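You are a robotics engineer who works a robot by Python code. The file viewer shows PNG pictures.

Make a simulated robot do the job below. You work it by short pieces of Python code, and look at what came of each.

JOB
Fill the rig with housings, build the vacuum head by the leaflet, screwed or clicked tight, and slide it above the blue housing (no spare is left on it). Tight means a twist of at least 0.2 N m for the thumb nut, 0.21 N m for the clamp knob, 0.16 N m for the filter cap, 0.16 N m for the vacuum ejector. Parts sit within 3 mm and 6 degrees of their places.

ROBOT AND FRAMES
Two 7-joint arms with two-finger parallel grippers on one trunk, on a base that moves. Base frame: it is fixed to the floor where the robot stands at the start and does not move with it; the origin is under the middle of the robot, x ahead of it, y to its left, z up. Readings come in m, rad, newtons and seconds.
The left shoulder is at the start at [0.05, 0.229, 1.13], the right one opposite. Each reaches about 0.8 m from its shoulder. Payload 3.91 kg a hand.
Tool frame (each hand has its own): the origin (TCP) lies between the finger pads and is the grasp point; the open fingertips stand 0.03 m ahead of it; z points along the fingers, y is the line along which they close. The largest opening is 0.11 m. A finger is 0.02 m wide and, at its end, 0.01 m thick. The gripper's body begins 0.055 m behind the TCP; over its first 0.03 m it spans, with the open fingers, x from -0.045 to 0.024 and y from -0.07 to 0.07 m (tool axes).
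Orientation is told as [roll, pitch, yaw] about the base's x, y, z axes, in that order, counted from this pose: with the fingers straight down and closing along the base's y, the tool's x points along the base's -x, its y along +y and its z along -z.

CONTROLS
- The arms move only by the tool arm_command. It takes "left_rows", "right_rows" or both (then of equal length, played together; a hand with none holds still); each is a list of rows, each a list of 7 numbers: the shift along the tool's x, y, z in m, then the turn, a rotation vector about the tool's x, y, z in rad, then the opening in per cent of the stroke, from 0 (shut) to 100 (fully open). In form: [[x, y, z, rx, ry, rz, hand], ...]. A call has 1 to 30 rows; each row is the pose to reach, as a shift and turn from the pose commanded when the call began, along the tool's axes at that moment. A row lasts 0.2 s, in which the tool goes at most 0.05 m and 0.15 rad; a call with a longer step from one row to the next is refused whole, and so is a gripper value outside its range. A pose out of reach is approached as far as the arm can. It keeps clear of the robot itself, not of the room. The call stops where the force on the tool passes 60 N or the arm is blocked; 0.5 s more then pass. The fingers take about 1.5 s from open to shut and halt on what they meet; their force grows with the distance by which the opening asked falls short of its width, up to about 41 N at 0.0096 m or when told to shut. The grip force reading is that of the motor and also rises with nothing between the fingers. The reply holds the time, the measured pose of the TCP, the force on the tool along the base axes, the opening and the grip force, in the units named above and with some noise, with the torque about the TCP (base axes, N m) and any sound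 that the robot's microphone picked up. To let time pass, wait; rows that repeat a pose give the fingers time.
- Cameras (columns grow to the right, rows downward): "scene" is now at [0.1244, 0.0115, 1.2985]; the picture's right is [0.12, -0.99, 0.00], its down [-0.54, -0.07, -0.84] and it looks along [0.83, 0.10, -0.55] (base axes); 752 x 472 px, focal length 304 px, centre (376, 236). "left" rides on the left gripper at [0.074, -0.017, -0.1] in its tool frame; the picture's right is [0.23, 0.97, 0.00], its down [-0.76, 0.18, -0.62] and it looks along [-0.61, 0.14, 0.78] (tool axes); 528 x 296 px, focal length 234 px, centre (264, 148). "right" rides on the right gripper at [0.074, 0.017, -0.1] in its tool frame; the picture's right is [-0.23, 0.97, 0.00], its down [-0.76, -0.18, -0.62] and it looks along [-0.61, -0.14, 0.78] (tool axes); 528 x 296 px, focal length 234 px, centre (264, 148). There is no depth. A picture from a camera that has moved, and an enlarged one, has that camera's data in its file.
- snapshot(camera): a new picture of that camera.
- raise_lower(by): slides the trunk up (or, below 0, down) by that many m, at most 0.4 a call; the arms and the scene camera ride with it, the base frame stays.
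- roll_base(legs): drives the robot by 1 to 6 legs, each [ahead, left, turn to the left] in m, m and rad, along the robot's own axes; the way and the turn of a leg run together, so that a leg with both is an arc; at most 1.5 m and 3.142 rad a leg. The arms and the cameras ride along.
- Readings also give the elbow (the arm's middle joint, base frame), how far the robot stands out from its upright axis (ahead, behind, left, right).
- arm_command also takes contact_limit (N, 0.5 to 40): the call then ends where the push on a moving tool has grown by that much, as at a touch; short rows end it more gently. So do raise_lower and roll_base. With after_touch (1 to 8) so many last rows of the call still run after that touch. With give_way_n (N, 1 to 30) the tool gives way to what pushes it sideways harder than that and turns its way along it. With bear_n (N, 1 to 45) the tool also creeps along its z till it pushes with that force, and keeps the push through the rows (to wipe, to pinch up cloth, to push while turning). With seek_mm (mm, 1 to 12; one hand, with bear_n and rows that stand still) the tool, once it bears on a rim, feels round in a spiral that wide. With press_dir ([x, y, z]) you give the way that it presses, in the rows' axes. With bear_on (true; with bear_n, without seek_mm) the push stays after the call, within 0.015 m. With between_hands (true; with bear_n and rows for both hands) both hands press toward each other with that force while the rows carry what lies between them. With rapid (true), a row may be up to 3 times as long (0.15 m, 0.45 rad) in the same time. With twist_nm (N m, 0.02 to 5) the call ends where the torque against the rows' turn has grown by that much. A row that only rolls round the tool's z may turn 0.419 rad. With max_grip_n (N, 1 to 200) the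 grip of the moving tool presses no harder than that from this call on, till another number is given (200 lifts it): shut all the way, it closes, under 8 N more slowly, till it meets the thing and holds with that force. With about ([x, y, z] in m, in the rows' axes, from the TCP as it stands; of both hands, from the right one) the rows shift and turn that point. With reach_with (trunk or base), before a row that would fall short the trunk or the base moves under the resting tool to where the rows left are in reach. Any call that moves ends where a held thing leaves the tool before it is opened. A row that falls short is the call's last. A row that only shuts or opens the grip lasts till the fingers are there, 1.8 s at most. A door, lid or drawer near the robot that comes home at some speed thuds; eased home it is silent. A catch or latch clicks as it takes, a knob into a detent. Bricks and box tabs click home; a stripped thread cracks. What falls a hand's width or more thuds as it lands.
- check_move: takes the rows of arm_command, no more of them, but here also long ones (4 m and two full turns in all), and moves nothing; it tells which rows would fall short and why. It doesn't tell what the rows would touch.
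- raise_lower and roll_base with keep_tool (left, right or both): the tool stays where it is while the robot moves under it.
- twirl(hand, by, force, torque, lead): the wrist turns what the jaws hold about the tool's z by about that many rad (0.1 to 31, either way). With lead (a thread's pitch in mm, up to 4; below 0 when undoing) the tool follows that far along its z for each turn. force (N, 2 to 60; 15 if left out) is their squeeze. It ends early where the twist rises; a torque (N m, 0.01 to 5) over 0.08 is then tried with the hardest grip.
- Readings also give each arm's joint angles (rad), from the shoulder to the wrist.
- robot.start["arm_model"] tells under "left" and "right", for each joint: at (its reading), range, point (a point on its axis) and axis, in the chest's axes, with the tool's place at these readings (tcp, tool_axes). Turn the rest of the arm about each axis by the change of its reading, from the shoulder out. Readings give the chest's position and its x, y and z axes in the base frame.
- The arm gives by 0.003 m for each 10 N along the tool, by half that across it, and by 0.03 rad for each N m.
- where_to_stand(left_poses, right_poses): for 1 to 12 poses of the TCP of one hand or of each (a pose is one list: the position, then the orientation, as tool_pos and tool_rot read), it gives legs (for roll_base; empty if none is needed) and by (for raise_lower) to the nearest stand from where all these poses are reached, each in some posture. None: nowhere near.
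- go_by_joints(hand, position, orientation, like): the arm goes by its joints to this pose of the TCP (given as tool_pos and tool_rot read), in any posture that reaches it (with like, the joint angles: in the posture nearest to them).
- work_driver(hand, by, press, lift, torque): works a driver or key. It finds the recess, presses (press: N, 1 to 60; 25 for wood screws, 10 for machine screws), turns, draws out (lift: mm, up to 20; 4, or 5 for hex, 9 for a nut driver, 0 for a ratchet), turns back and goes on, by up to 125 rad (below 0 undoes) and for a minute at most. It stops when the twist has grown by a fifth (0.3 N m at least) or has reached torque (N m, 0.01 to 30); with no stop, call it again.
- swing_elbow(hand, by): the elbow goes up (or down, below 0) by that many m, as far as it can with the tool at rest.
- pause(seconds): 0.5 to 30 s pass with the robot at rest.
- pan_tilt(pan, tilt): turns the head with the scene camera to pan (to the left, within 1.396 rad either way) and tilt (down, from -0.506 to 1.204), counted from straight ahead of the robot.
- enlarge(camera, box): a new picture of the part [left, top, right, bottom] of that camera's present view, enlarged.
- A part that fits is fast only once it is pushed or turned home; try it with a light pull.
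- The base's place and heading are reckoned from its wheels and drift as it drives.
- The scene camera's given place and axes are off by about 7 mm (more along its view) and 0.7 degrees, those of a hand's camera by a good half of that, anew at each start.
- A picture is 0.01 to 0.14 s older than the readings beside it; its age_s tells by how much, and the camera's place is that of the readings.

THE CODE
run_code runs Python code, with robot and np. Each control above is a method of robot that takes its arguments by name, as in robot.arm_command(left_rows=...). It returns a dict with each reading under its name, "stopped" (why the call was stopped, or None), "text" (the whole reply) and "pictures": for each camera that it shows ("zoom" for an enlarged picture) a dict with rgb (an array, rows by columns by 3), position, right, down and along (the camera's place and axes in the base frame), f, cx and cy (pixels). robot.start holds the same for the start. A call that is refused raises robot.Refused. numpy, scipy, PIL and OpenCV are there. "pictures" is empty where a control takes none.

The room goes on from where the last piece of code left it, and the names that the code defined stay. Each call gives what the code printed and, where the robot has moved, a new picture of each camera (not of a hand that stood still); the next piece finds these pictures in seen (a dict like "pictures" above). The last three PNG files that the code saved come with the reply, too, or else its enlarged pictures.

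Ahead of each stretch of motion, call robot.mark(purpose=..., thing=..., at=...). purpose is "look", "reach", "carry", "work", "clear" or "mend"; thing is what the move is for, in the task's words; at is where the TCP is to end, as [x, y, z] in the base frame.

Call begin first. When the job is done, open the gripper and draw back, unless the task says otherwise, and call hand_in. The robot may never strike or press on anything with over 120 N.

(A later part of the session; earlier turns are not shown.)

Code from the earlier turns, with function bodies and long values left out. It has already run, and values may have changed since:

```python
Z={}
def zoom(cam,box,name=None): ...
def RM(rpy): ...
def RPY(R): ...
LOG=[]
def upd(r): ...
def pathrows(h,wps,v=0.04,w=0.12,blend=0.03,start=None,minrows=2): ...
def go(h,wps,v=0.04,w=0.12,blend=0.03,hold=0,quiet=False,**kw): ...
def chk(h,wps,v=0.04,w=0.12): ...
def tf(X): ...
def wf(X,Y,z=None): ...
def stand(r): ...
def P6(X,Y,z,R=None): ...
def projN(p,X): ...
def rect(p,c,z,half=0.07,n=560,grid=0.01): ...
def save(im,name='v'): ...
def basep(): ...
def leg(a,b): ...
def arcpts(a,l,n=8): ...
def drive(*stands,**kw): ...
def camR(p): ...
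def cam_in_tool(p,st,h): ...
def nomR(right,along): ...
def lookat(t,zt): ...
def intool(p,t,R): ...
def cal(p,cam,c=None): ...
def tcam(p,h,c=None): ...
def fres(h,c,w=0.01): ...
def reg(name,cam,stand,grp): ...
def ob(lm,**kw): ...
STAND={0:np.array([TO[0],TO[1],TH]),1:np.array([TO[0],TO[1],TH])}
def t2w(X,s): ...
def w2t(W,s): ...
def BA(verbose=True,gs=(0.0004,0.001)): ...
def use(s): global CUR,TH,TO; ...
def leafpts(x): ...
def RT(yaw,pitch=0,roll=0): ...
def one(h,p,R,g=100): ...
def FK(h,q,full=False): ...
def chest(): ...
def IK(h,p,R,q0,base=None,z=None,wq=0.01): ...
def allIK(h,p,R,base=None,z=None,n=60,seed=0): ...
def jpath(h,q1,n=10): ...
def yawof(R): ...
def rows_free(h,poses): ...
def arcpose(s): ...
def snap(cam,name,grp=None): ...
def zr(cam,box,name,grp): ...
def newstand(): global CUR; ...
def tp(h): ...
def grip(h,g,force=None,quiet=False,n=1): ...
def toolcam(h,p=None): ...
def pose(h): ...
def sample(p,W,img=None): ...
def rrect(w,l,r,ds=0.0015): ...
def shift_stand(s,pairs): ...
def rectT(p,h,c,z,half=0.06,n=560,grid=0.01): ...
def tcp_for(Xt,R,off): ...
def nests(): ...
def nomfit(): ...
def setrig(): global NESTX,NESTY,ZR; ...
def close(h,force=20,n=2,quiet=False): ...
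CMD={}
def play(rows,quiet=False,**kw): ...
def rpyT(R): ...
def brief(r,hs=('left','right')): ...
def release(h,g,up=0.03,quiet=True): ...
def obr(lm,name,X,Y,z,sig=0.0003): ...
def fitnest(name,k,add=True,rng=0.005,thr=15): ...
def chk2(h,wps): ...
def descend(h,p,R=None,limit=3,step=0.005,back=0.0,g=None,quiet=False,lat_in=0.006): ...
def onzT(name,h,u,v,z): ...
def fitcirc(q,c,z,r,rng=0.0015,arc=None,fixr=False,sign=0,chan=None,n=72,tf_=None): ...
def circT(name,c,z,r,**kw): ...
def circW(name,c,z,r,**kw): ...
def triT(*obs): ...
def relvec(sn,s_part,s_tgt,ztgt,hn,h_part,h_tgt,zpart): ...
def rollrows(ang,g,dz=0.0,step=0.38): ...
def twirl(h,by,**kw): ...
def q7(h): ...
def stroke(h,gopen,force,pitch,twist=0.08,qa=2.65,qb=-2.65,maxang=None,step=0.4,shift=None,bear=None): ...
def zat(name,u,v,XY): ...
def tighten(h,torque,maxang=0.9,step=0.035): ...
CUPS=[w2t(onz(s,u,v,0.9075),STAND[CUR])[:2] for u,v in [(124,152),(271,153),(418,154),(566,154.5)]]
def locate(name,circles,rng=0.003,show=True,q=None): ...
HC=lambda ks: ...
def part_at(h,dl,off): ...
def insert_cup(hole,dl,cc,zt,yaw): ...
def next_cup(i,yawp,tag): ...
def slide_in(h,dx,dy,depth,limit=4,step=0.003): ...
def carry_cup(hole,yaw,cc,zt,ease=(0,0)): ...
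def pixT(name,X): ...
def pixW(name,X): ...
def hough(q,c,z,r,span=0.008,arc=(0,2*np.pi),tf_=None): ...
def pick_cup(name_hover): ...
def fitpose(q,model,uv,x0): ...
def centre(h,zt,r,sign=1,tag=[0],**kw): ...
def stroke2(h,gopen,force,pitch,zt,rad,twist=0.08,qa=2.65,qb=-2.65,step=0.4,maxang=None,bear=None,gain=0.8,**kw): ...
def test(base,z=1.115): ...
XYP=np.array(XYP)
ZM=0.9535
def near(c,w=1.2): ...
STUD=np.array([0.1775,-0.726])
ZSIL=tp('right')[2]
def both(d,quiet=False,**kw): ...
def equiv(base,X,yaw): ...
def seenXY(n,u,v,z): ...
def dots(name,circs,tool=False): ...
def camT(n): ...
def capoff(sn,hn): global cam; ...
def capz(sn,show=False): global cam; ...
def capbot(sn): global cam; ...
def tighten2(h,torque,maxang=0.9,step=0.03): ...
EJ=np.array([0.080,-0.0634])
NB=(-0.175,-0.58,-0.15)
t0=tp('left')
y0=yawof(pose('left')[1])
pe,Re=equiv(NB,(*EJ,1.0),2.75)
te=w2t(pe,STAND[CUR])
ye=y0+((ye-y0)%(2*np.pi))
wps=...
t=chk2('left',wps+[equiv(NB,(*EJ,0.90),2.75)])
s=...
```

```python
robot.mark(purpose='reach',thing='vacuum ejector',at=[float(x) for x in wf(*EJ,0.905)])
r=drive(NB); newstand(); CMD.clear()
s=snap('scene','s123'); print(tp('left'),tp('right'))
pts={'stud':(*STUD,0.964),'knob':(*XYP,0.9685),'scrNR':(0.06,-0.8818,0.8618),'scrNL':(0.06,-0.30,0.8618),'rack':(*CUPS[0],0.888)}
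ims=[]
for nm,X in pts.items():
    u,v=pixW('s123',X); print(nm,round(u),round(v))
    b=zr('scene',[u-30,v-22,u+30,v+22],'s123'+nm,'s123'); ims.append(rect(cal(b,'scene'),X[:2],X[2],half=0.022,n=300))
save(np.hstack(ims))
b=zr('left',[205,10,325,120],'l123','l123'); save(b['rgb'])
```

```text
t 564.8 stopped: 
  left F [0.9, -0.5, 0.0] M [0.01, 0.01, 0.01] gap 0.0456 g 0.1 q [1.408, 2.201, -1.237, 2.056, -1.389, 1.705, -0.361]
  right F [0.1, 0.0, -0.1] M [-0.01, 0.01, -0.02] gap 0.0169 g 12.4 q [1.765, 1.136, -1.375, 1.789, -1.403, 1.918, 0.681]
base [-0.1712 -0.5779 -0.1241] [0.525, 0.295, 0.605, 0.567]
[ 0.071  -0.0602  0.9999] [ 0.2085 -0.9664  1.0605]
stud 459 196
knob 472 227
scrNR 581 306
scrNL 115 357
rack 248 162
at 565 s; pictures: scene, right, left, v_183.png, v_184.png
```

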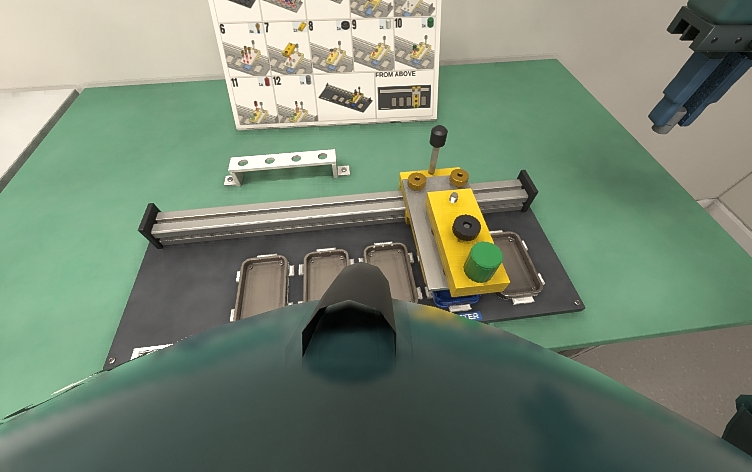

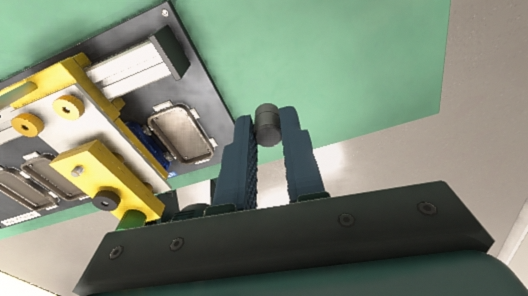

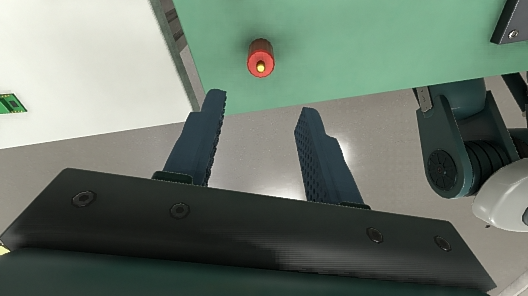

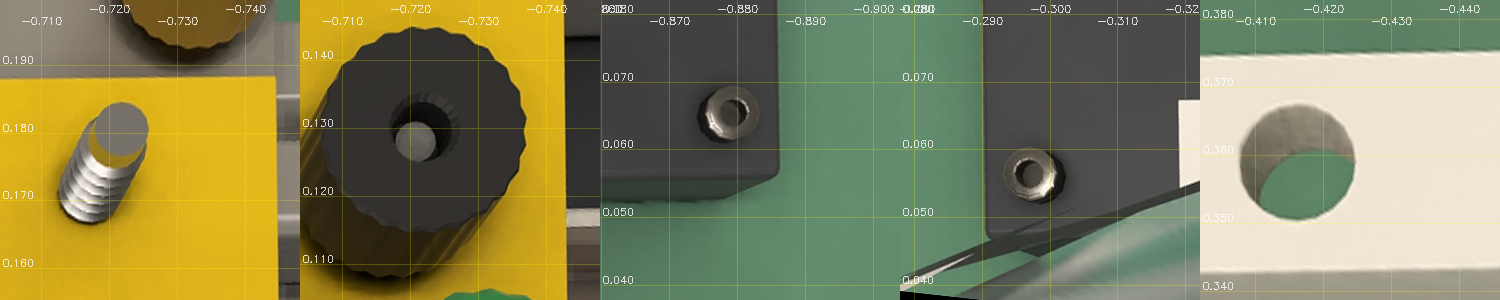

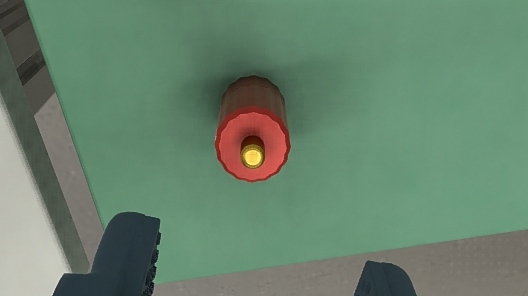

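```python
offs={'stud':(3.1,4.1),'knob':(3.1,3.7),'scrNR':(5.4,2.5),'scrNL':(-3.4,3.1),'rack':(-1.8,7.8)}
shift_stand(CUR,[(np.array(pts[k][:2])+np.array(offs[k])/1000,pts[k][:2]) for k in offs]); print(basep(),tp('left'),rpyT(pose('left')[1]))
zb=tp('left')[2]-0.85
for hgt in (0.036,0.038,0.040):
    zt=zb-hgt; c0=onzT('l123','left',253,146,zt)[:2]; c1,r1=circT('l123',c0,zt,0.011,rng=0.0012)
c3,r3=circT('l123',c1,zb,0.012,rng=0.002,arc=(-1.1,1.1),fixr=True)
for hgt in (0.046,0.048,0.050):
    zt=zb-hgt; c0=onzT('l123','left',253,157,zt)[:2]; circT('l123',c0,zt,0.0025,rng=0.0005)
save(rectT(Z['l123'],'left',c1,zb-0.038,half=0.03,grid=0.005))
```

```text
[-0.172  -0.577  -0.1397] [ 0.0783 -0.0631  0.9999] [-0.0023  0.0016  2.7606]
l123 tool circle z 0.1139 [ 0.0004 -0.0011] r 0.01110 rms 0.12 n 72
l123 tool circle z 0.1119 [ 0.0011 -0.0013] r 0.01101 rms 0.11 n 72
l123 tool circle z 0.1099 [ 0.0018 -0.0014] r 0.01091 rms 0.11 n 72
l123 tool circle z 0.1499 [ 0.002  -0.0014] r 0.01200 rms 0.10 n 72
l123 tool circle z 0.1039 [ 0.0006 -0.0011] r 0.00251 rms 0.06 n 72
l123 tool circle z 0.1019 [ 0.0013 -0.0012] r 0.00249 rms 0.06 n 72
l123 tool circle z 0.0999 [ 0.0021 -0.0014] r 0.00246 rms 0.06 n 72
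at 565 s; pictures: v_185.png
```

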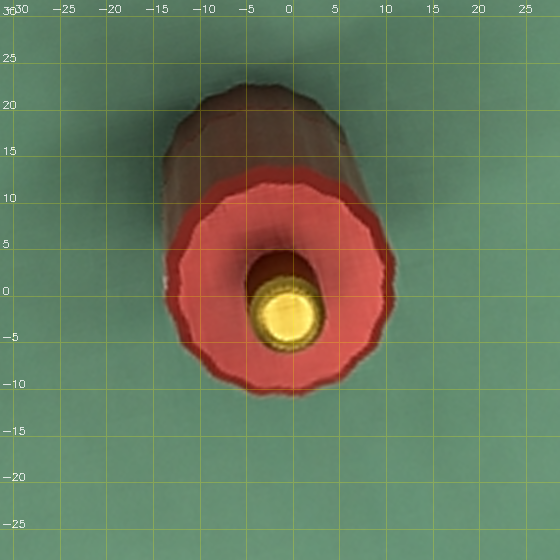

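```python
p,R=pose('left'); tg=p+R@np.array([0.0019,-0.0014,0.11]); tg[2]=0.904; Rg=RT(2.75)
robot.mark(purpose='reach',thing='vacuum ejector',at=[float(x) for x in tg])
r=go('left',[(tg+[0,0,0.05],Rg,40),(tg,Rg,35)],v=0.022,blend=0.003,hold=1)
zt=tp('left')[2]-0.89
b=zr('left',[205,65,325,165],'l124','l124'); save(b['rgb'])
c0=hough(tcam(b,'left'),(0,0),zt,0.0109,span=0.005); c1,r1=circT('l124',c0,zt,0.0109,rng=0.0007)
c3,r3=circT('l124',c1,zt+0.04,0.012,rng=0.0015,arc=(-1.0,1.0),fixr=True)
```

```text
t 566.5 stopped: 
  left F [-0.5, 0.4, 0.6] M [-0.02, 0.01, 0.01] gap 0.0394 g 0.0 q [1.403, 2.189, -1.573, 2.08, -1.55, 1.407, -0.367]
   at [ 0.0797 -0.0626  0.9038] rpy [-0.0027  0.0036  2.7491] | minus commanded mm [-0.7  0.2 -0.2] mrad [-2.7  3.6 -0.9]
l124 tool circle z 0.0138 [ 0.001  -0.0007] r 0.01086 rms 0.13 n 60
l124 tool circle z 0.0538 [ 0.001  -0.0007] r 0.01200 rms 0.10 n 72
at 567 s; pictures: scene, left, v_186.png
```

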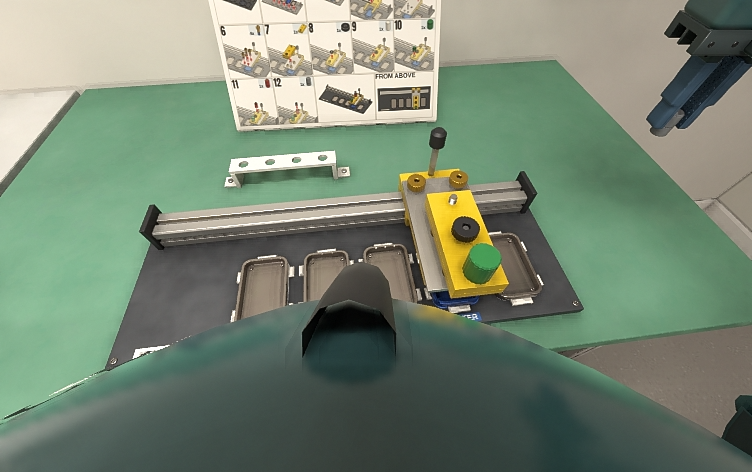

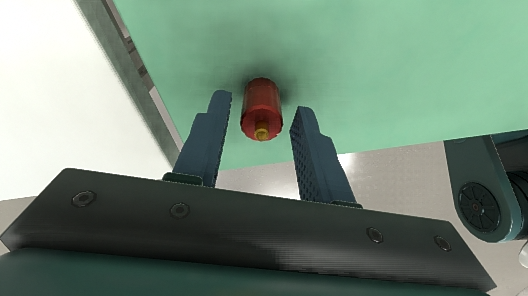

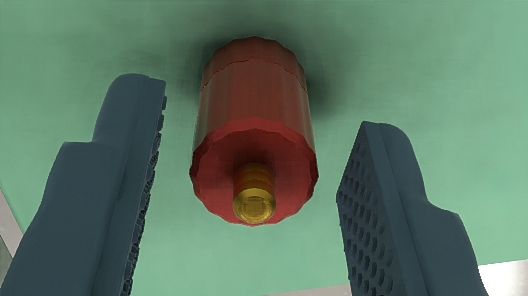

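```python
r=play({'left':[[0.0006,-0.0003,0,0,0,0,0.]]*2},max_grip_n=15); ZE=tp('left')[2]; ztE=ZE-0.89; zbE=ZE-0.85
b=zr('left',[205,65,325,165],'l125','l125')
cE,r1=circT('l125',(0.0005,0),ztE,0.0109,rng=0.0007); cEb,_=circT('l125',cE,zbE,0.012,rng=0.001,arc=(-0.9,0.9),fixr=True)
Rp=RT(2.7); t0=tp('left')
ph=tcp_for([*STUD,0.964+0.031],Rp,[cEb[0],cEb[1],zbE])
wps=[(wf(t0[0]+0.005,t0[1],0.97),None),(wf(0.20,-0.25,1.06),None),(wf(0.18,-0.68,1.08),Rp),(ph+[0,0,0.015],Rp),(ph,Rp)]
t=chk2('left',wps+[(ph-[0,0,0.045],Rp)]); print(t)
if t.startswith('every') and 0.02<r['left_finger_gap']<0.026:
    robot.mark(purpose='carry',thing='vacuum ejector',at=[float(x) for x in ph-[0,0,0.037]])
    r=go('left',wps,v=0.042,blend=0.025,hold=1)
    b=zr('left',[210,40,320,150],'l126','l126'); s=zr('scene',[425,150,505,215],'s126','s126'); save(b['rgb']); save(s['rgb'])
```

```text
t 568.4 stopped: 
  left F [-0.7, -0.1, -0.1] M [0.0, -0.04, -0.02] gap 0.024 g 12.5 q [1.401, 2.185, -1.571, 2.079, -1.55, 1.407, -0.365]
   at [ 0.08   -0.0616  0.9043] rpy [-0.0017  0.0041  2.7502] | minus commanded mm [-1.   1.1  0.3] mrad [-1.7  4.1  0.2]
l125 tool circle z 0.0143 [-0.0005 -0.0003] r 0.01098 rms 0.13 n 58
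l125 tool circle z 0.0543 [-0.0004 -0.0001] r 0.01200 rms 0.10 n 72
every row is in reach
t 573.2 stopped: 
  left F [0.6, 0.5, -1.1] M [0.03, -0.01, 0.0] gap 0.024 g 12.0 q [1.881, -0.038, -1.501, 1.492, -1.264, 1.649, 1.25]
   at [ 0.1784 -0.7285  1.048 ] rpy [0.0015 0.0001 2.6997] | minus commanded mm [ 0.2 -0.8 -0.2] mrad [-0.3  4.1 -0.1]
at 573 s; pictures: scene, left, v_187.png, v_188.png
```

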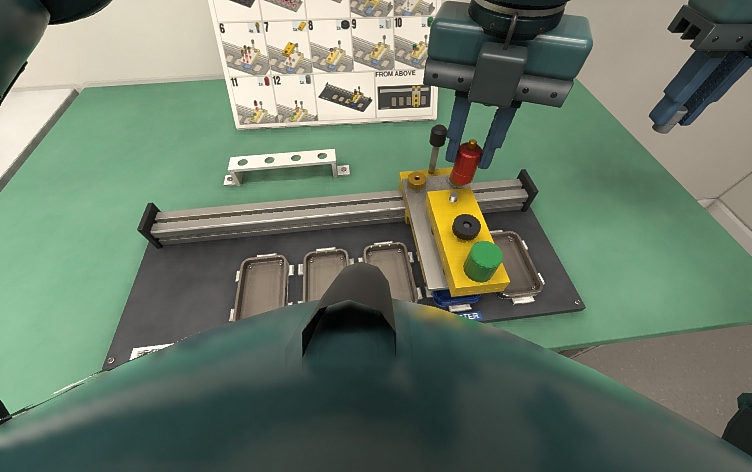

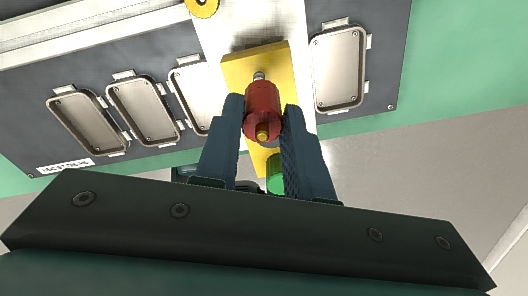

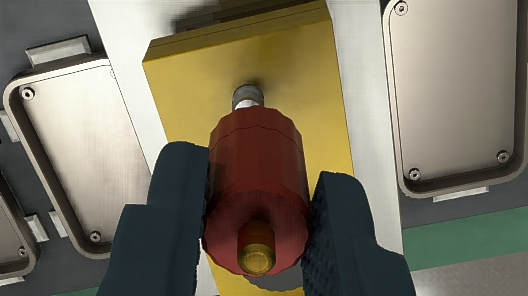

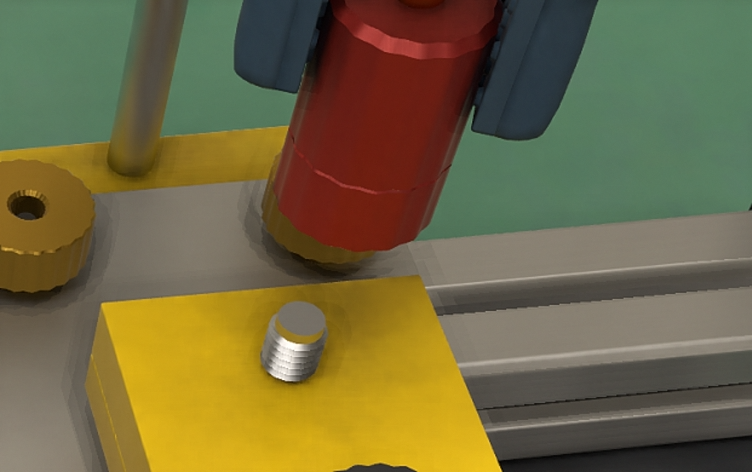

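```python
cam=camT('s126'); z=tp('left')[2]; zs=z-ZM
b=zr('left',[238,58,282,96],'l126z','l126')
c0=onzT('l126','left',248,101,zs)[:2]
cS,_=circT('l126z',c0,zs,0.005,rng=0.0012,arc=(-1.4,1.4),fixr=True)
cS2,_=circT('l126z',cS,z-0.964,0.004,rng=0.0008,arc=(-1.2,1.2),fixr=True,sign=-1)
cb,_=circT('l126',cEb,zbE,0.012,rng=0.0007,arc=(-0.9,0.9),fixr=True)
ps,_=circW('s126',STUD,ZM,0.005,rng=0.001,arc=near(STUD,1.4),fixr=True)
ps2,_=circW('s126',STUD,0.964,0.004,rng=0.0008,arc=(near(STUD,1.4)[0]+np.pi,near(STUD,1.4)[1]+np.pi),fixr=True)
c0=part_at('left',0,[cb[0],cb[1],zbE])
pf,_=circW('s126',c0[:2],c0[2],0.012,rng=0.003,arc=near(STUD,1.4),fixr=True)
d=relvec('s126',pixW('s126',(*pf,c0[2])),pixW('s126',(*ps,ZM)),ZM,'l126',pixT('l126',(*cb,zbE)),pixT('l126',(*cS,zs)),zbE)
d2=relvec('s126',pixW('s126',(*pf,c0[2])),pixW('s126',(*ps2,0.964)),0.964,'l126',pixT('l126',(*cb,zbE)),pixT('l126',(*cS2,z-0.964)),zbE)
dots('s126',[(pf,c0[2],0.012),(ps,ZM,0.005),(ps2,0.964,0.004)]); dots('l126z',[(cb,zbE,0.012),(cS,zs,0.005),(cS2,z-0.964,0.004)],True)
```

```text
l126z tool circle z 0.0945 [-0.0033 -0.0018] r 0.00500 rms 0.06 n 71
l126z tool circle z 0.0840 [-0.0032 -0.0018] r 0.00400 rms 0.02 n 56
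l126 tool circle z 0.0543 [-0.0004 -0.0001] r 0.01200 rms 0.11 n 67
s126 table circle z 0.9535 [ 0.1777 -0.7264] r 0.00500 rms 0.02 n 49
s126 table circle z 0.9640 [ 0.1775 -0.7263] r 0.00400 rms 0.02 n 72
s126 table circle z 0.9937 [ 0.1754 -0.7275] r 0.01200 rms 0.13 n 71
target [ 0.1777 -0.7264  0.9535] part in tool [-0.0004 -0.0001  0.0543] hand off reading mm [ 0.4 -0.9 -3. ] res [-0.09 -0.02 -0.1  -0.02] 
  part->target mm [ -0.71   2.61 -37.21]
target [ 0.1775 -0.7263  0.964 ] part in tool [-0.0004 -0.0001  0.0543] hand off reading mm [ 0.1 -0.8 -2.8] res [-0.08 -0.02 -0.08 -0.02] 
  part->target mm [ -0.65   2.6  -26.98]
at 573 s; pictures: v_189.png, v_190.png
```

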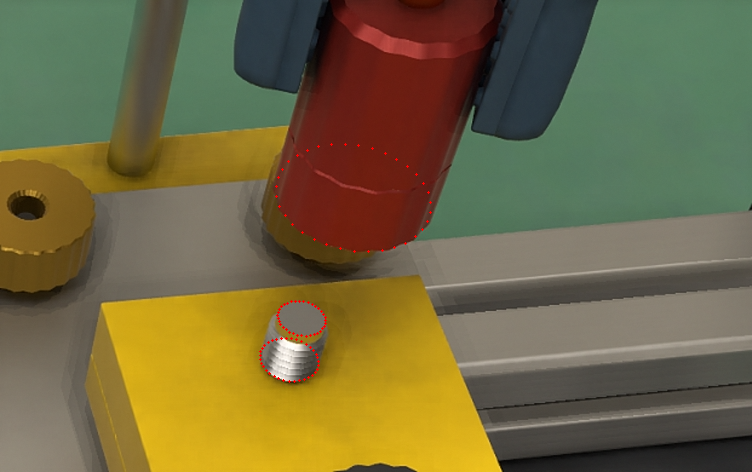

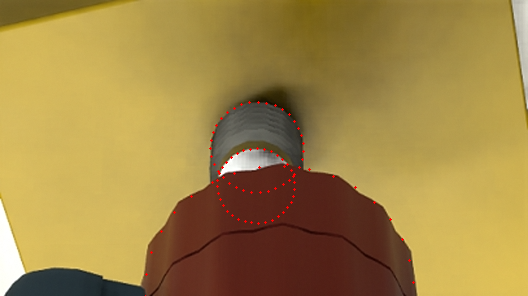

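```python
p=tp('left')
r=descend('left',wf(p[0]-0.0007,p[1]+0.0023,p[2]-0.038),RT(2.7),limit=3,step=0.004,lat_in=0.012)
print('down by',p[2]-tp('left')[2],'moved',tp('left')[:2]-p[:2])
b=zr('left',[210,50,320,150],'l127','l127'); s=zr('scene',[425,160,505,220],'s127','s127'); save(b['rgb']); save(s['rgb'])
```

```text
t 575.9 stopped: stopped in row 10 (left hand): the force on the tool changed by as much as was asked; the commanded pose now l
  left F [0.0, -0.3, 0.3] M [0.0, 0.0, -0.03] gap 0.024 g 12.0 q [1.831, -0.023, -1.548, 1.546, -1.312, 1.593, 1.271]
   at [ 0.1779 -0.7256  1.0147] rpy [-0.0007 -0.0011  2.7005] | minus commanded mm [0. 0. 0.] mrad [0. 0. 0.]
down by 0.03332404100875497 moved [-0.0005  0.0028]
at 576 s; pictures: scene, left, v_191.png, v_192.png
```

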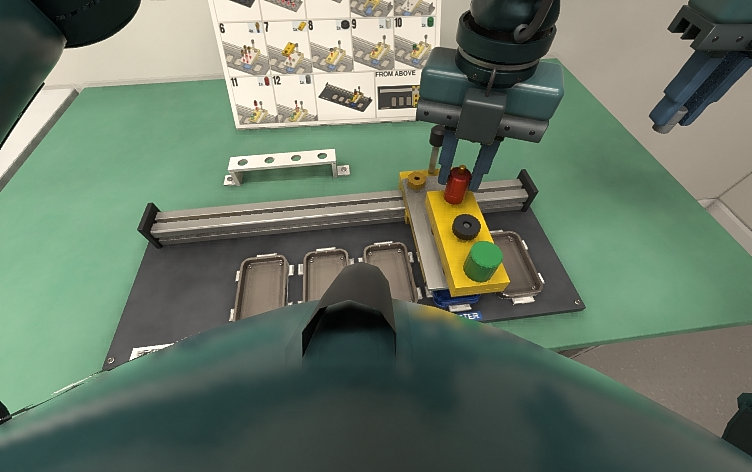

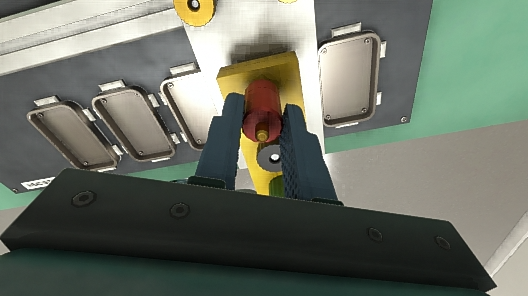

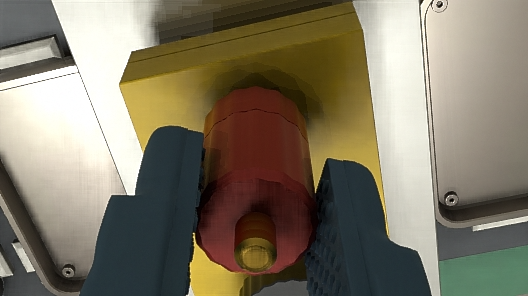

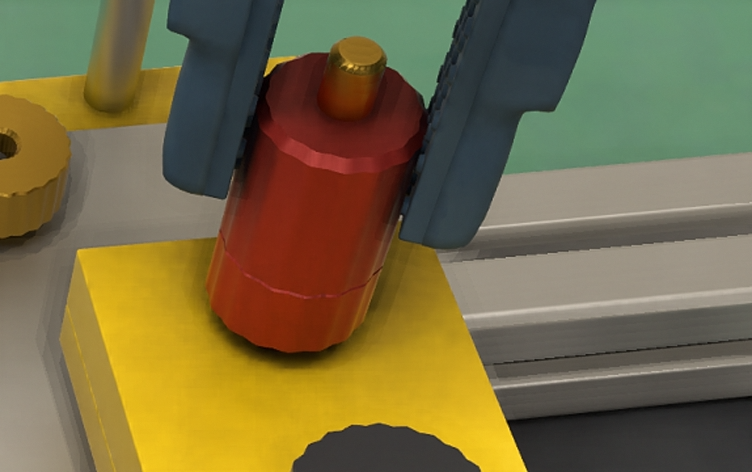

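```python
def ejbot(sn):
    global cam
    cam=camT(sn); a=near(STUD,0.0)[0]
    c,r_,rms,n=fitcirc(cal(Z[sn],'scene'),STUD,0.9555,0.012,rng=0.003,arc=(a-1.2,a+1.2),fixr=True,chan=(0,1,0),sign=1,tf_=lambda W:t2w(W,STAND[CUR]))
    c2,r_,rms2,n=fitcirc(cal(Z[sn],'scene'),STUD,0.9555,0.012,rng=0.003,arc=(a-1.2,a+1.2),fixr=True,chan=(1,-1,0),sign=-1,tf_=lambda W:t2w(W,STAND[CUR]))
    return zat(sn,*pixW(sn,(*c2,0.9555)),STUD),round(float(rms2),2)
print(ejbot('s127'))
robot.mark(purpose='work',thing='vacuum ejector',at=[float(x) for x in pose('left')[0]-[0,0,0.004]])
r=stroke('left',0,12,1.25,qa=q7('left'),bear=3,step=0.3)
s=zr('scene',[425,160,505,220],'s128','s128'); print(ejbot('s128'),tp('left'),q7('left'))
if not r['stopped']:
    r=stroke2('left',30,10,1.25,0.0143,0.0109)
    s=zr('scene',[425,160,505,220],'s128b','s128b'); print(ejbot('s128b'),tp('left'),q7('left'))
save(s['rgb'])
```

```text
((0.9574, 0.0001), 0.12)
stroke 3.90 rad gap,grip (0.024, 12.0) F [-3.0, 2.5, 2.3] M [0.03, -0.01, 0.01] z 1.0130 t 579.2 [] 
((0.9566, 0.0003), 0.12) [ 0.1767 -0.7257  1.013 ] -2.625
 off axis mm [-0.6 -0.4] r 10.85 stroke 5.20 rad gap,grip (0.0236, 9.9) F [0.2, 0.1, 0.4] M [-0.04, -0.03, 0.04] z 1.0115 t 588.1 [] 
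((0.9553, 0.0), 0.12) [ 0.176  -0.724   1.0115] -2.597
at 588 s; pictures: scene, left, v_193.png
```

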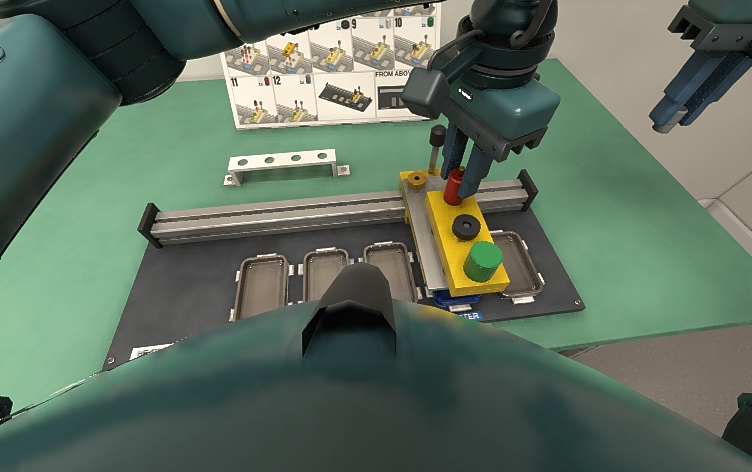

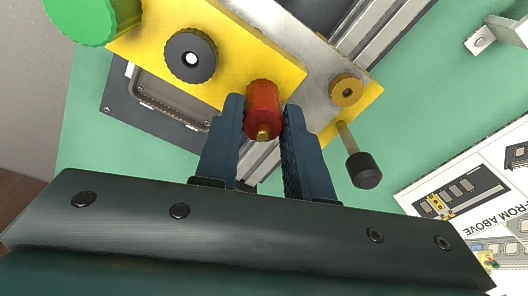

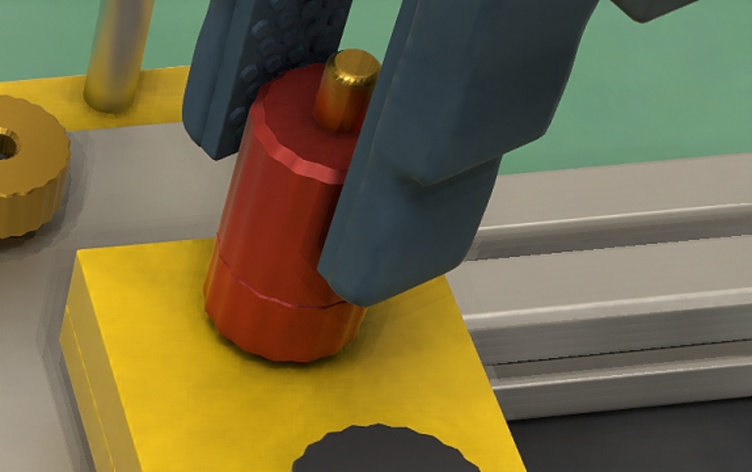

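```python
for k in range(3):
    r=stroke2('left',30,10,1.5,0.0143,0.0109,step=0.36)
    s=zr('scene',[425,160,505,220],'s129_%d'%k,'s129_%d'%k); print(ejbot('s129_%d'%k),tp('left'),q7('left'))
    if r['stopped']: break
save(s['rgb'])
```

```text
off axis mm [0.8 0.3] r 10.85 stroke 5.20 rad gap,grip (0.0242, 9.9) F [-2.8, -0.7, 2.5] M [0.02, 0.03, 0.03] z 1.0118 t 596.4 [] 
((0.954, 0.0001), 0.12) [ 0.1767 -0.7246  1.0118] -2.606
 off axis mm [-0.5  0.1] r 10.87 stroke 4.13 rad gap,grip (0.0241, 10.0) F [1.6, 0.0, 0.8] M [0.03, -0.06, -0.07] z 1.0113 t 604.6 [] stopped in row 14 (left hand): the torque grew by the amount asked; the commanded pose is 
((0.9532, 0.0001), 0.11) [ 0.1761 -0.7259  1.0113] -1.524
at 605 s; pictures: scene, left, v_194.png
```

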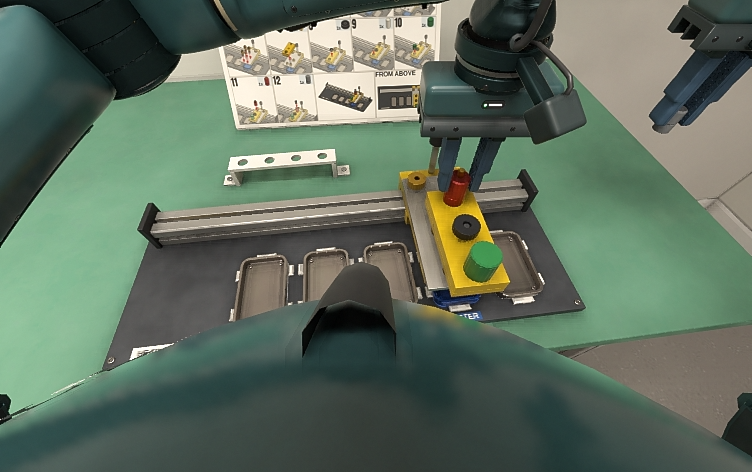

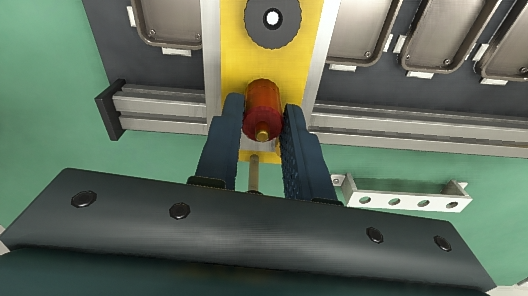

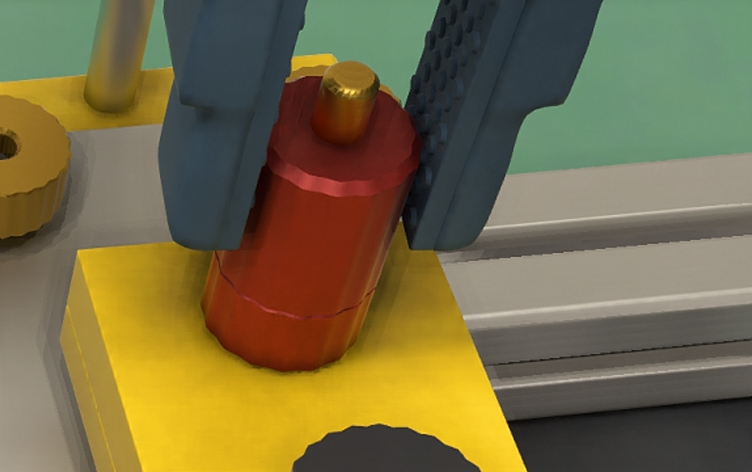

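```python
r=tighten2('left',0.26)
s=zr('scene',[425,160,505,220],'s130','s130'); print(ejbot('s130'),tp('left'),q7('left')); save(s['rgb'])
b=zr('right',[215,75,315,165],'r130','r130'); save(b['rgb'])
```

```text
grip 39.5 0.0234 M0 [0.0, 0.0, 0.01]
asked 0.26 turned 0.326 F [0.7, -0.1, -0.2] M [0.01, -0.02, -0.23] gap 0.0234 [] stopped in row 13 (left hand): the torque grew by the amount asked; the commanded pose is now the measured one
((0.9532, 0.0001), 0.11) [ 0.1758 -0.7259  1.0101] -1.85
at 611 s; pictures: scene, left, v_195.png, v_196.png
```

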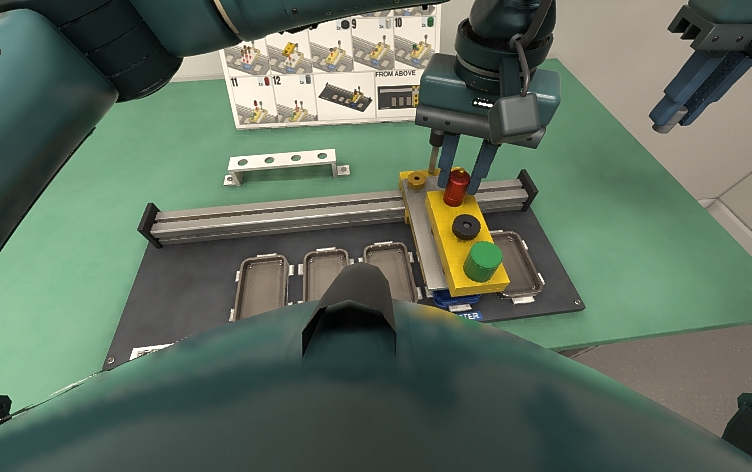

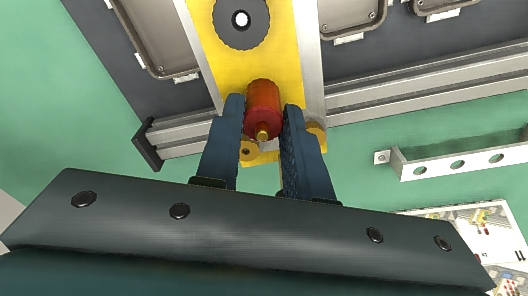

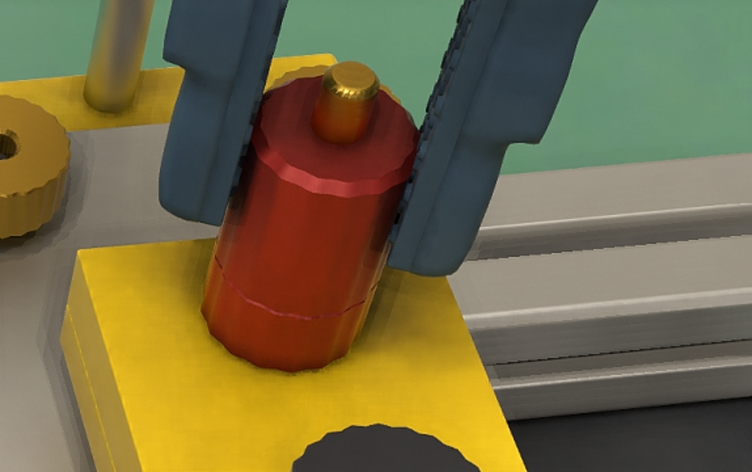

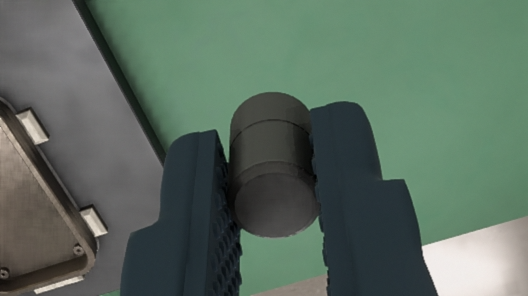

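```python
r=upd(robot.pause(seconds=0.5)); brief(r,('left',))
for e in LOG[-9:]: print(e['t'],e['left_moment'],e['left_joint angles'][6],(e['stopped'] or '')[:40])
```

```text
t 611.3 stopped: 
  left F [1.5, -0.2, -0.3] M [0.0, 0.0, -0.29] gap 0.0234 g 39.7 q [1.677, -0.035, -1.405, 1.555, -1.468, 1.733, -1.85]
591.7 [-0.02, -0.01, 0.02] 2.601 
592.8 [-0.04, -0.01, 0.02] 2.597 
596.4 [0.02, 0.03, 0.03] -2.606 
600.1 [-0.03, -0.02, -0.02] 2.608 
601.4 [0.02, -0.07, -0.01] 2.604 
604.6 [0.03, -0.06, -0.07] -1.524 stopped in row 14 (left hand): the torqu
605.5 [0.0, 0.0, 0.01] -1.524 
610.8 [0.01, -0.02, -0.23] -1.85 stopped in row 13 (left hand): the torqu
611.3 [0.0, 0.0, -0.29] -1.85
at 611 s; pictures: scene
```

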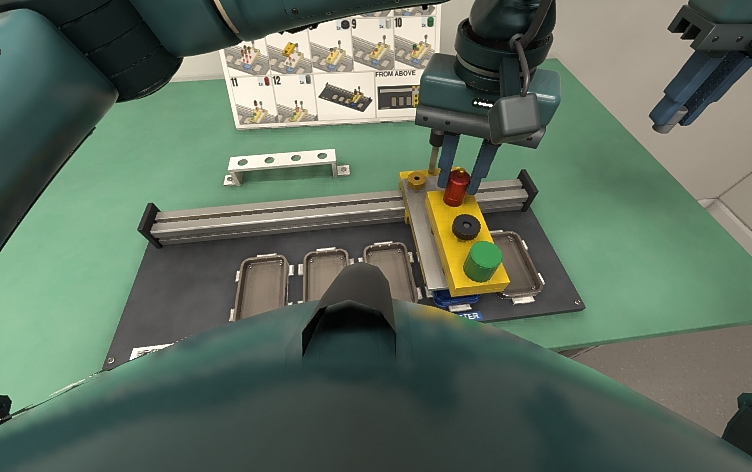

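```python
t0=tp('left'); y0=yawof(pose('left')[1]); print(y0)
wps=[(wf(t0[0],t0[1],1.068),None,34),(wf(t0[0],t0[1]+0.09,1.085),RT(y0+0.3),45),(wf(0.19,-0.30,1.08),RT(y0+1.6),70)]
t=chk2('left',wps); print(t)
assert t.startswith('every')
robot.mark(purpose='clear',thing='vacuum ejector',at=[float(x) for x in wps[-1][0]])
r=play({'left':[[0,0,0,0,0,0,32.]]},True)
r=go('left',wps,v=0.042,w=0.135,blend=0.022)
s=zr('scene',[430,155,490,215],'s131','s131'); save(s['rgb'])
ztS=ZSIL-0.876; zbS=ZSIL-0.85
cSt,_=circT('r130',(0.0005,0),ztS+0.001,0.0088,rng=0.0008,arc=(2.3,4.0),fixr=True); cSb,_=circT('r130',cSt,zbS,0.0088,rng=0.001,arc=(-0.9,0.9),fixr=True)
print(ejbot('s131'))
```

```text
-0.4533774555284099
every row is in reach
t 615.7 stopped: 
  left F [0.6, -0.5, -0.4] M [-0.02, 0.0, -0.02] gap 0.077 g 0.2 q [1.99, 1.342, -1.457, 2.14, -1.192, 1.948, -0.983]
   at [ 0.1912 -0.2995  1.0792] rpy [-0.0029 -0.0029  1.1451] | minus commanded mm [-4.7 -0.  -1.1] mrad [-3.4 -1.7 11.8]
r130 tool circle z 0.0164 [0.0001 0.0001] r 0.00880 rms 0.14 n 72
r130 tool circle z 0.0414 [0.0006 0.0001] r 0.00880 rms 0.02 n 72
((0.9532, 0.0001), 0.1)
at 616 s; pictures: scene, left, v_197.png
```

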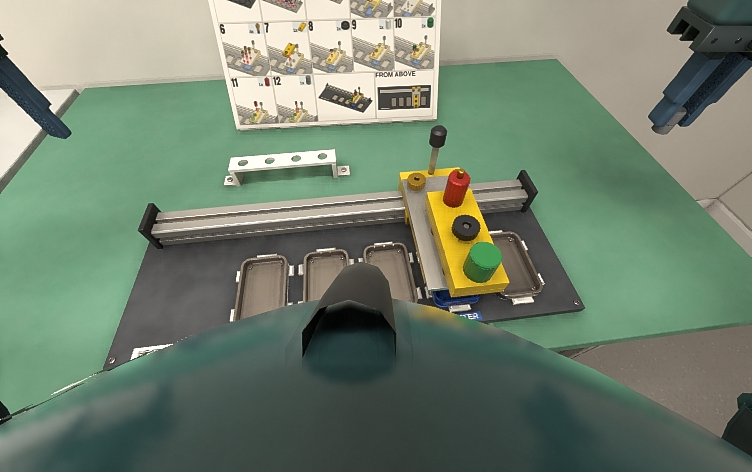

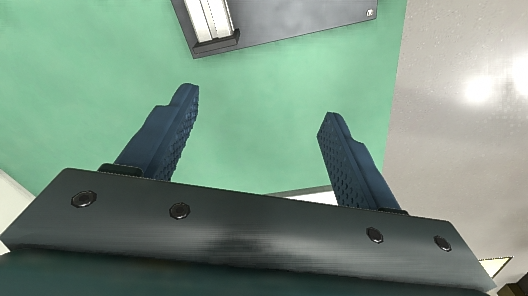

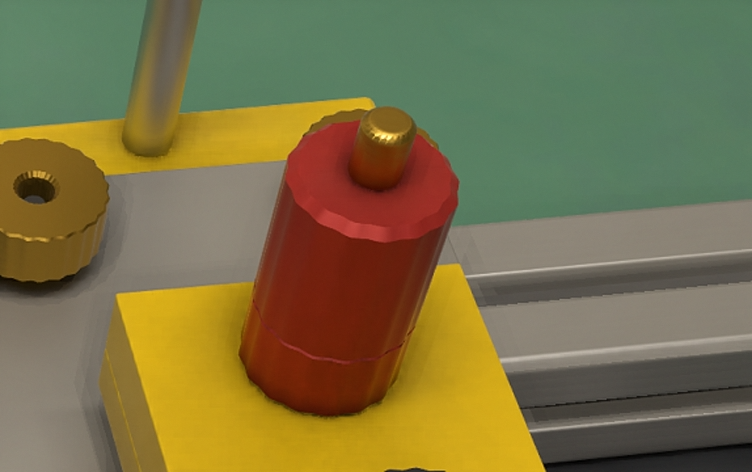

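```python
ZN=zat('s131',387,122,STUD)[0]; ZB=zat('s131',373,174,STUD)[0]; print('nipple top',ZN,'body top',ZB)
Rp=RT(2.7-2*np.pi); t0=tp('right')
ph=tcp_for([*STUD,1.003+0.025],Rp,[cSb[0],cSb[1],zbS])
wps=[(wf(0.183,-0.77,1.095),Rp),(ph+[0,0,0.015],Rp),(ph,Rp)]
t=chk2('right',wps+[(ph-[0,0,0.04],Rp)]); print(t)
assert t.startswith('every')
robot.mark(purpose='carry',thing='silencer',at=[float(x) for x in ph-[0,0,0.035]])
r=go('right',wps,v=0.036,blend=0.02,hold=1)
b=zr('right',[225,55,305,135],'r132','r132'); s=zr('scene',[428,130,508,200],'s132','s132'); save(b['rgb']); save(s['rgb'])
```

```text
nipple top 1.0031 body top 0.9931
every row is in reach
t 617.9 stopped: 
  right F [-0.3, 0.1, -0.1] M [0.01, -0.01, 0.01] gap 0.0169 g 12.8 q [1.904, 0.593, -1.454, 1.969, -1.196, 1.738, 1.731]
   at [ 0.1744 -0.7264  1.0695] rpy [-0.004  -0.0037  2.6963] | minus commanded mm [-2.6 -0.8  0.1] mrad [-4.  -3.7 -3.7]
at 618 s; pictures: scene, right, v_198.png, v_199.png
```

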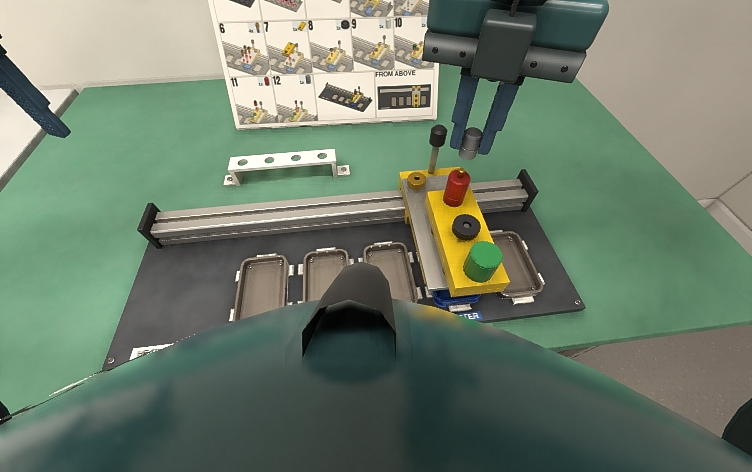

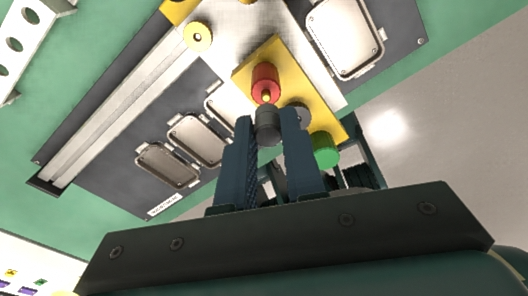

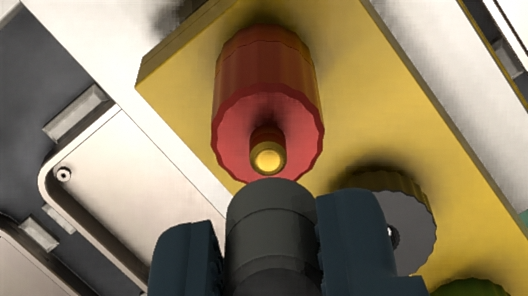

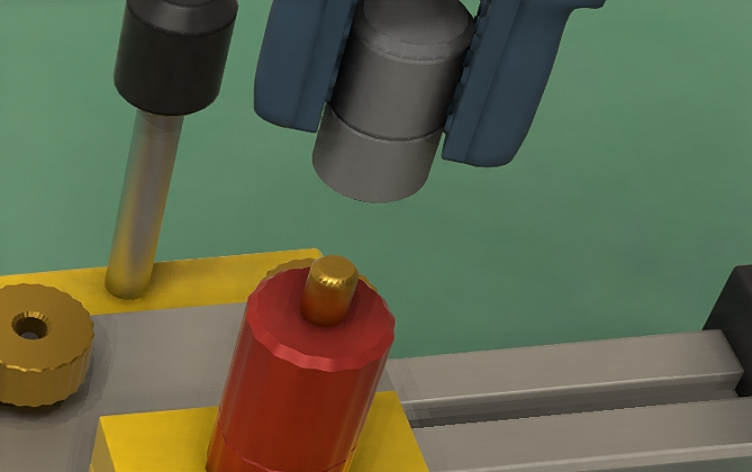

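```python
cam=camT('s132'); z=tp('right')[2]; zs=z-ZB
c0=onzT('r132','right',268,135,zs)[:2]
cN,_=circT('r132',c0,zs,0.0109,rng=0.0007)
print(onzT('r132','right',268,159,z-ZN))
cb,_=circT('r132',cSb,zbS,0.0088,rng=0.0007,arc=(-0.9,0.9),fixr=True)
ps,_=circW('s132',STUD,ZB,0.0109,rng=0.0007)
c0=part_at('right',0,[cb[0],cb[1],zbS])
pf,rr_=circW('s132',c0[:2],c0[2],0.0088,rng=0.003,arc=near(STUD,1.5))
d=relvec('s132',pixW('s132',(*pf,c0[2])),pixW('s132',(*ps,ZB)),ZB,'r132',pixT('r132',(*cb,zbS)),pixT('r132',(*cN,zs)),zbS)
dots('s132',[(pf,c0[2],rr_),(ps,ZB,0.0109)]); dots('r132',[(cb,zbS,0.0088),(cN,zs,0.0109)],True)
```

```text
r132 tool circle z 0.0764 [ 0.0001 -0.0006] r 0.01108 rms 0.10 n 59
[ 0.0007 -0.0005  0.0664]
r132 tool circle z 0.0414 [0.0006 0.0001] r 0.00880 rms 0.02 n 70
s132 table circle z 0.9931 [ 0.1777 -0.7263] r 0.01107 rms 0.09 n 44
s132 table circle z 1.0281 [ 0.1736 -0.7244] r 0.00881 rms 0.04 n 72
target [ 0.1777 -0.7263  0.9931] part in tool [0.0006 0.0001 0.0414] hand off reading mm [ 1.7  0.8 -2.8] res [ 0.07  0.03  0.08 -0.01] 
  part->target mm [  0.98  -0.16 -32.25]
at 618 s; pictures: v_200.png, v_201.png
```

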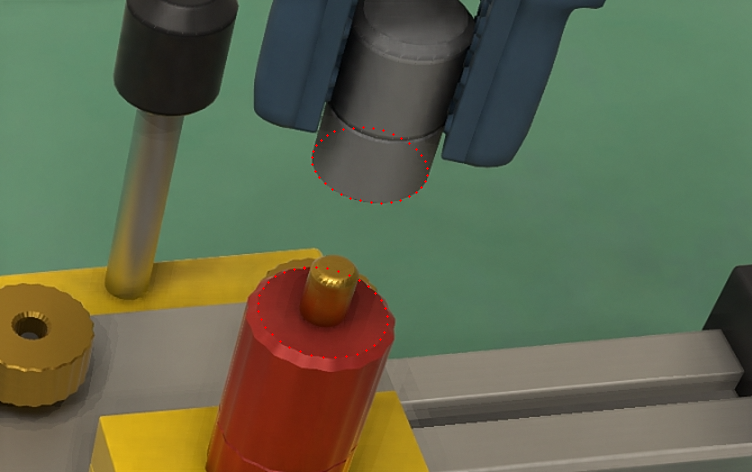

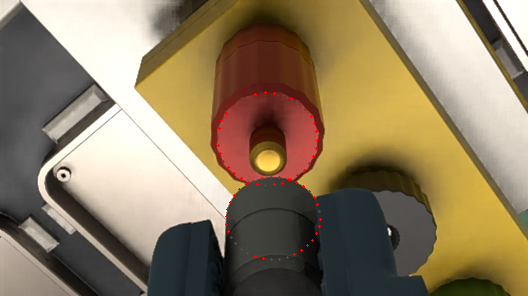

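```python
p=tp('right'); ZH=p[2]
r=descend('right',wf(p[0]+0.0009,p[1]-0.0002,p[2]-0.035),RT(2.7),limit=3,step=0.004,lat_in=0.012)
print('down by',p[2]-tp('right')[2],'moved',tp('right')[:2]-p[:2])
b=zr('right',[225,70,305,150],'r133','r133'); s=zr('scene',[432,140,502,200],'s133','s133'); save(b['rgb']); save(s['rgb'])
```

```text
t 620.4 stopped: stopped in row 9 (right hand): the force on the tool changed by as much as was asked; the commanded pose now l
  right F [-0.1, 0.1, -2.6] M [0.08, -0.01, -0.01] gap 0.0169 g 12.2 q [1.859, 0.607, -1.506, 2.005, -1.251, 1.676, 1.723]
  >> heard: snap
   at [ 0.1771 -0.7259  1.0375] rpy [-0.0008  0.0071  2.7054] | minus commanded mm [0. 0. 0.] mrad [0. 0. 0.]
down by 0.03200862724992315 moved [0.0026 0.0005]
at 620 s; pictures: scene, right, v_202.png, v_203.png
```

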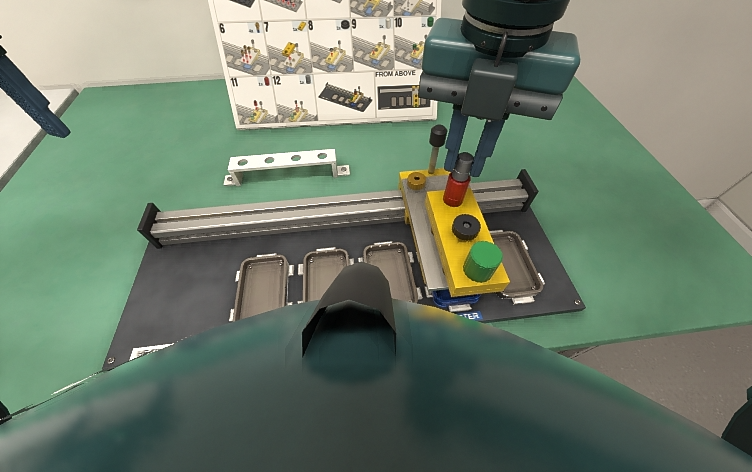

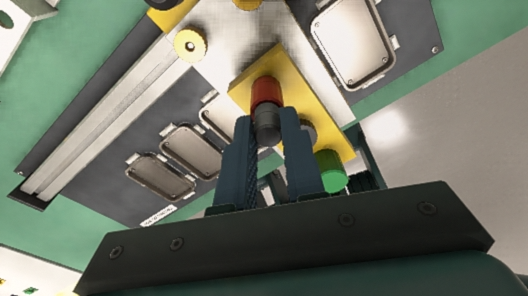

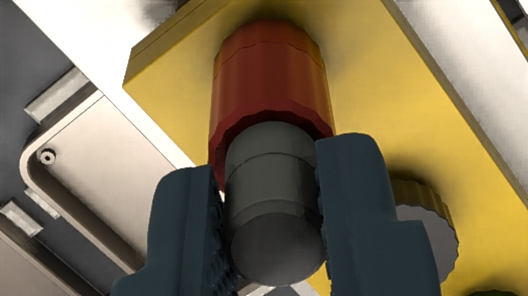

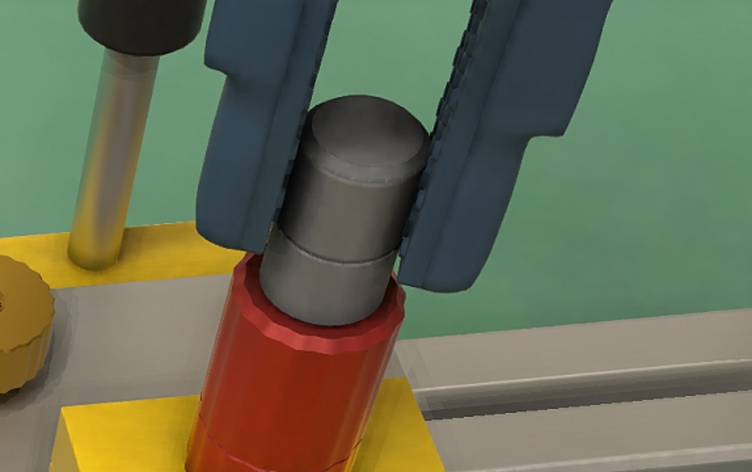

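```python
robot.mark(purpose='work',thing='silencer',at=[float(x) for x in pose('right')[0]])
z0=tp('right')[2]
r=play({'right':[[0,0,0.001*k,0,0,0,0.] for k in range(1,8)]},contact_limit=11,max_grip_n=25); z1=tp('right')[2]
F0=r['right_ft_force'][2]
r=play({'right':[[0,0,-0.0006*k,0,0,0,0.] for k in range(1,9)]},contact_limit=float(max(F0,0)+3.5)); z2=tp('right')[2]
print(z0,z1,z2)
s=zr('scene',[432,140,502,200],'s134','s134'); save(s['rgb'])
```

```text
t 622.4 stopped: stopped in row 7 (right hand): the force on the tool changed by as much as was asked; the commanded pose now l
  right F [0.1, -0.3, 0.1] M [0.03, -0.04, -0.03] gap 0.0168 g 24.1 q [1.859, 0.607, -1.504, 2.005, -1.251, 1.677, 1.723]
   at [ 0.1771 -0.7259  1.0375] rpy [-0.0005  0.0066  2.7055] | minus commanded mm [0. 0. 0.] mrad [0. 0. 0.]
t 623.6 stopped: stopped in row 4 (right hand): the force on the tool changed by as much as was asked; the commanded pose now l
  right F [0.5, 0.0, -0.8] M [0.01, 0.01, 0.01] gap 0.0168 g 23.9 q [1.857, 0.607, -1.504, 2.005, -1.251, 1.677, 1.723]
   at [ 0.1771 -0.7259  1.0374] rpy [0.0001 0.0074 2.7053] | minus commanded mm [0. 0. 0.] mrad [0. 0. 0.]
1.037488670007843 1.037474461212288 1.037444331904812
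at 624 s; pictures: scene, v_204.png
```

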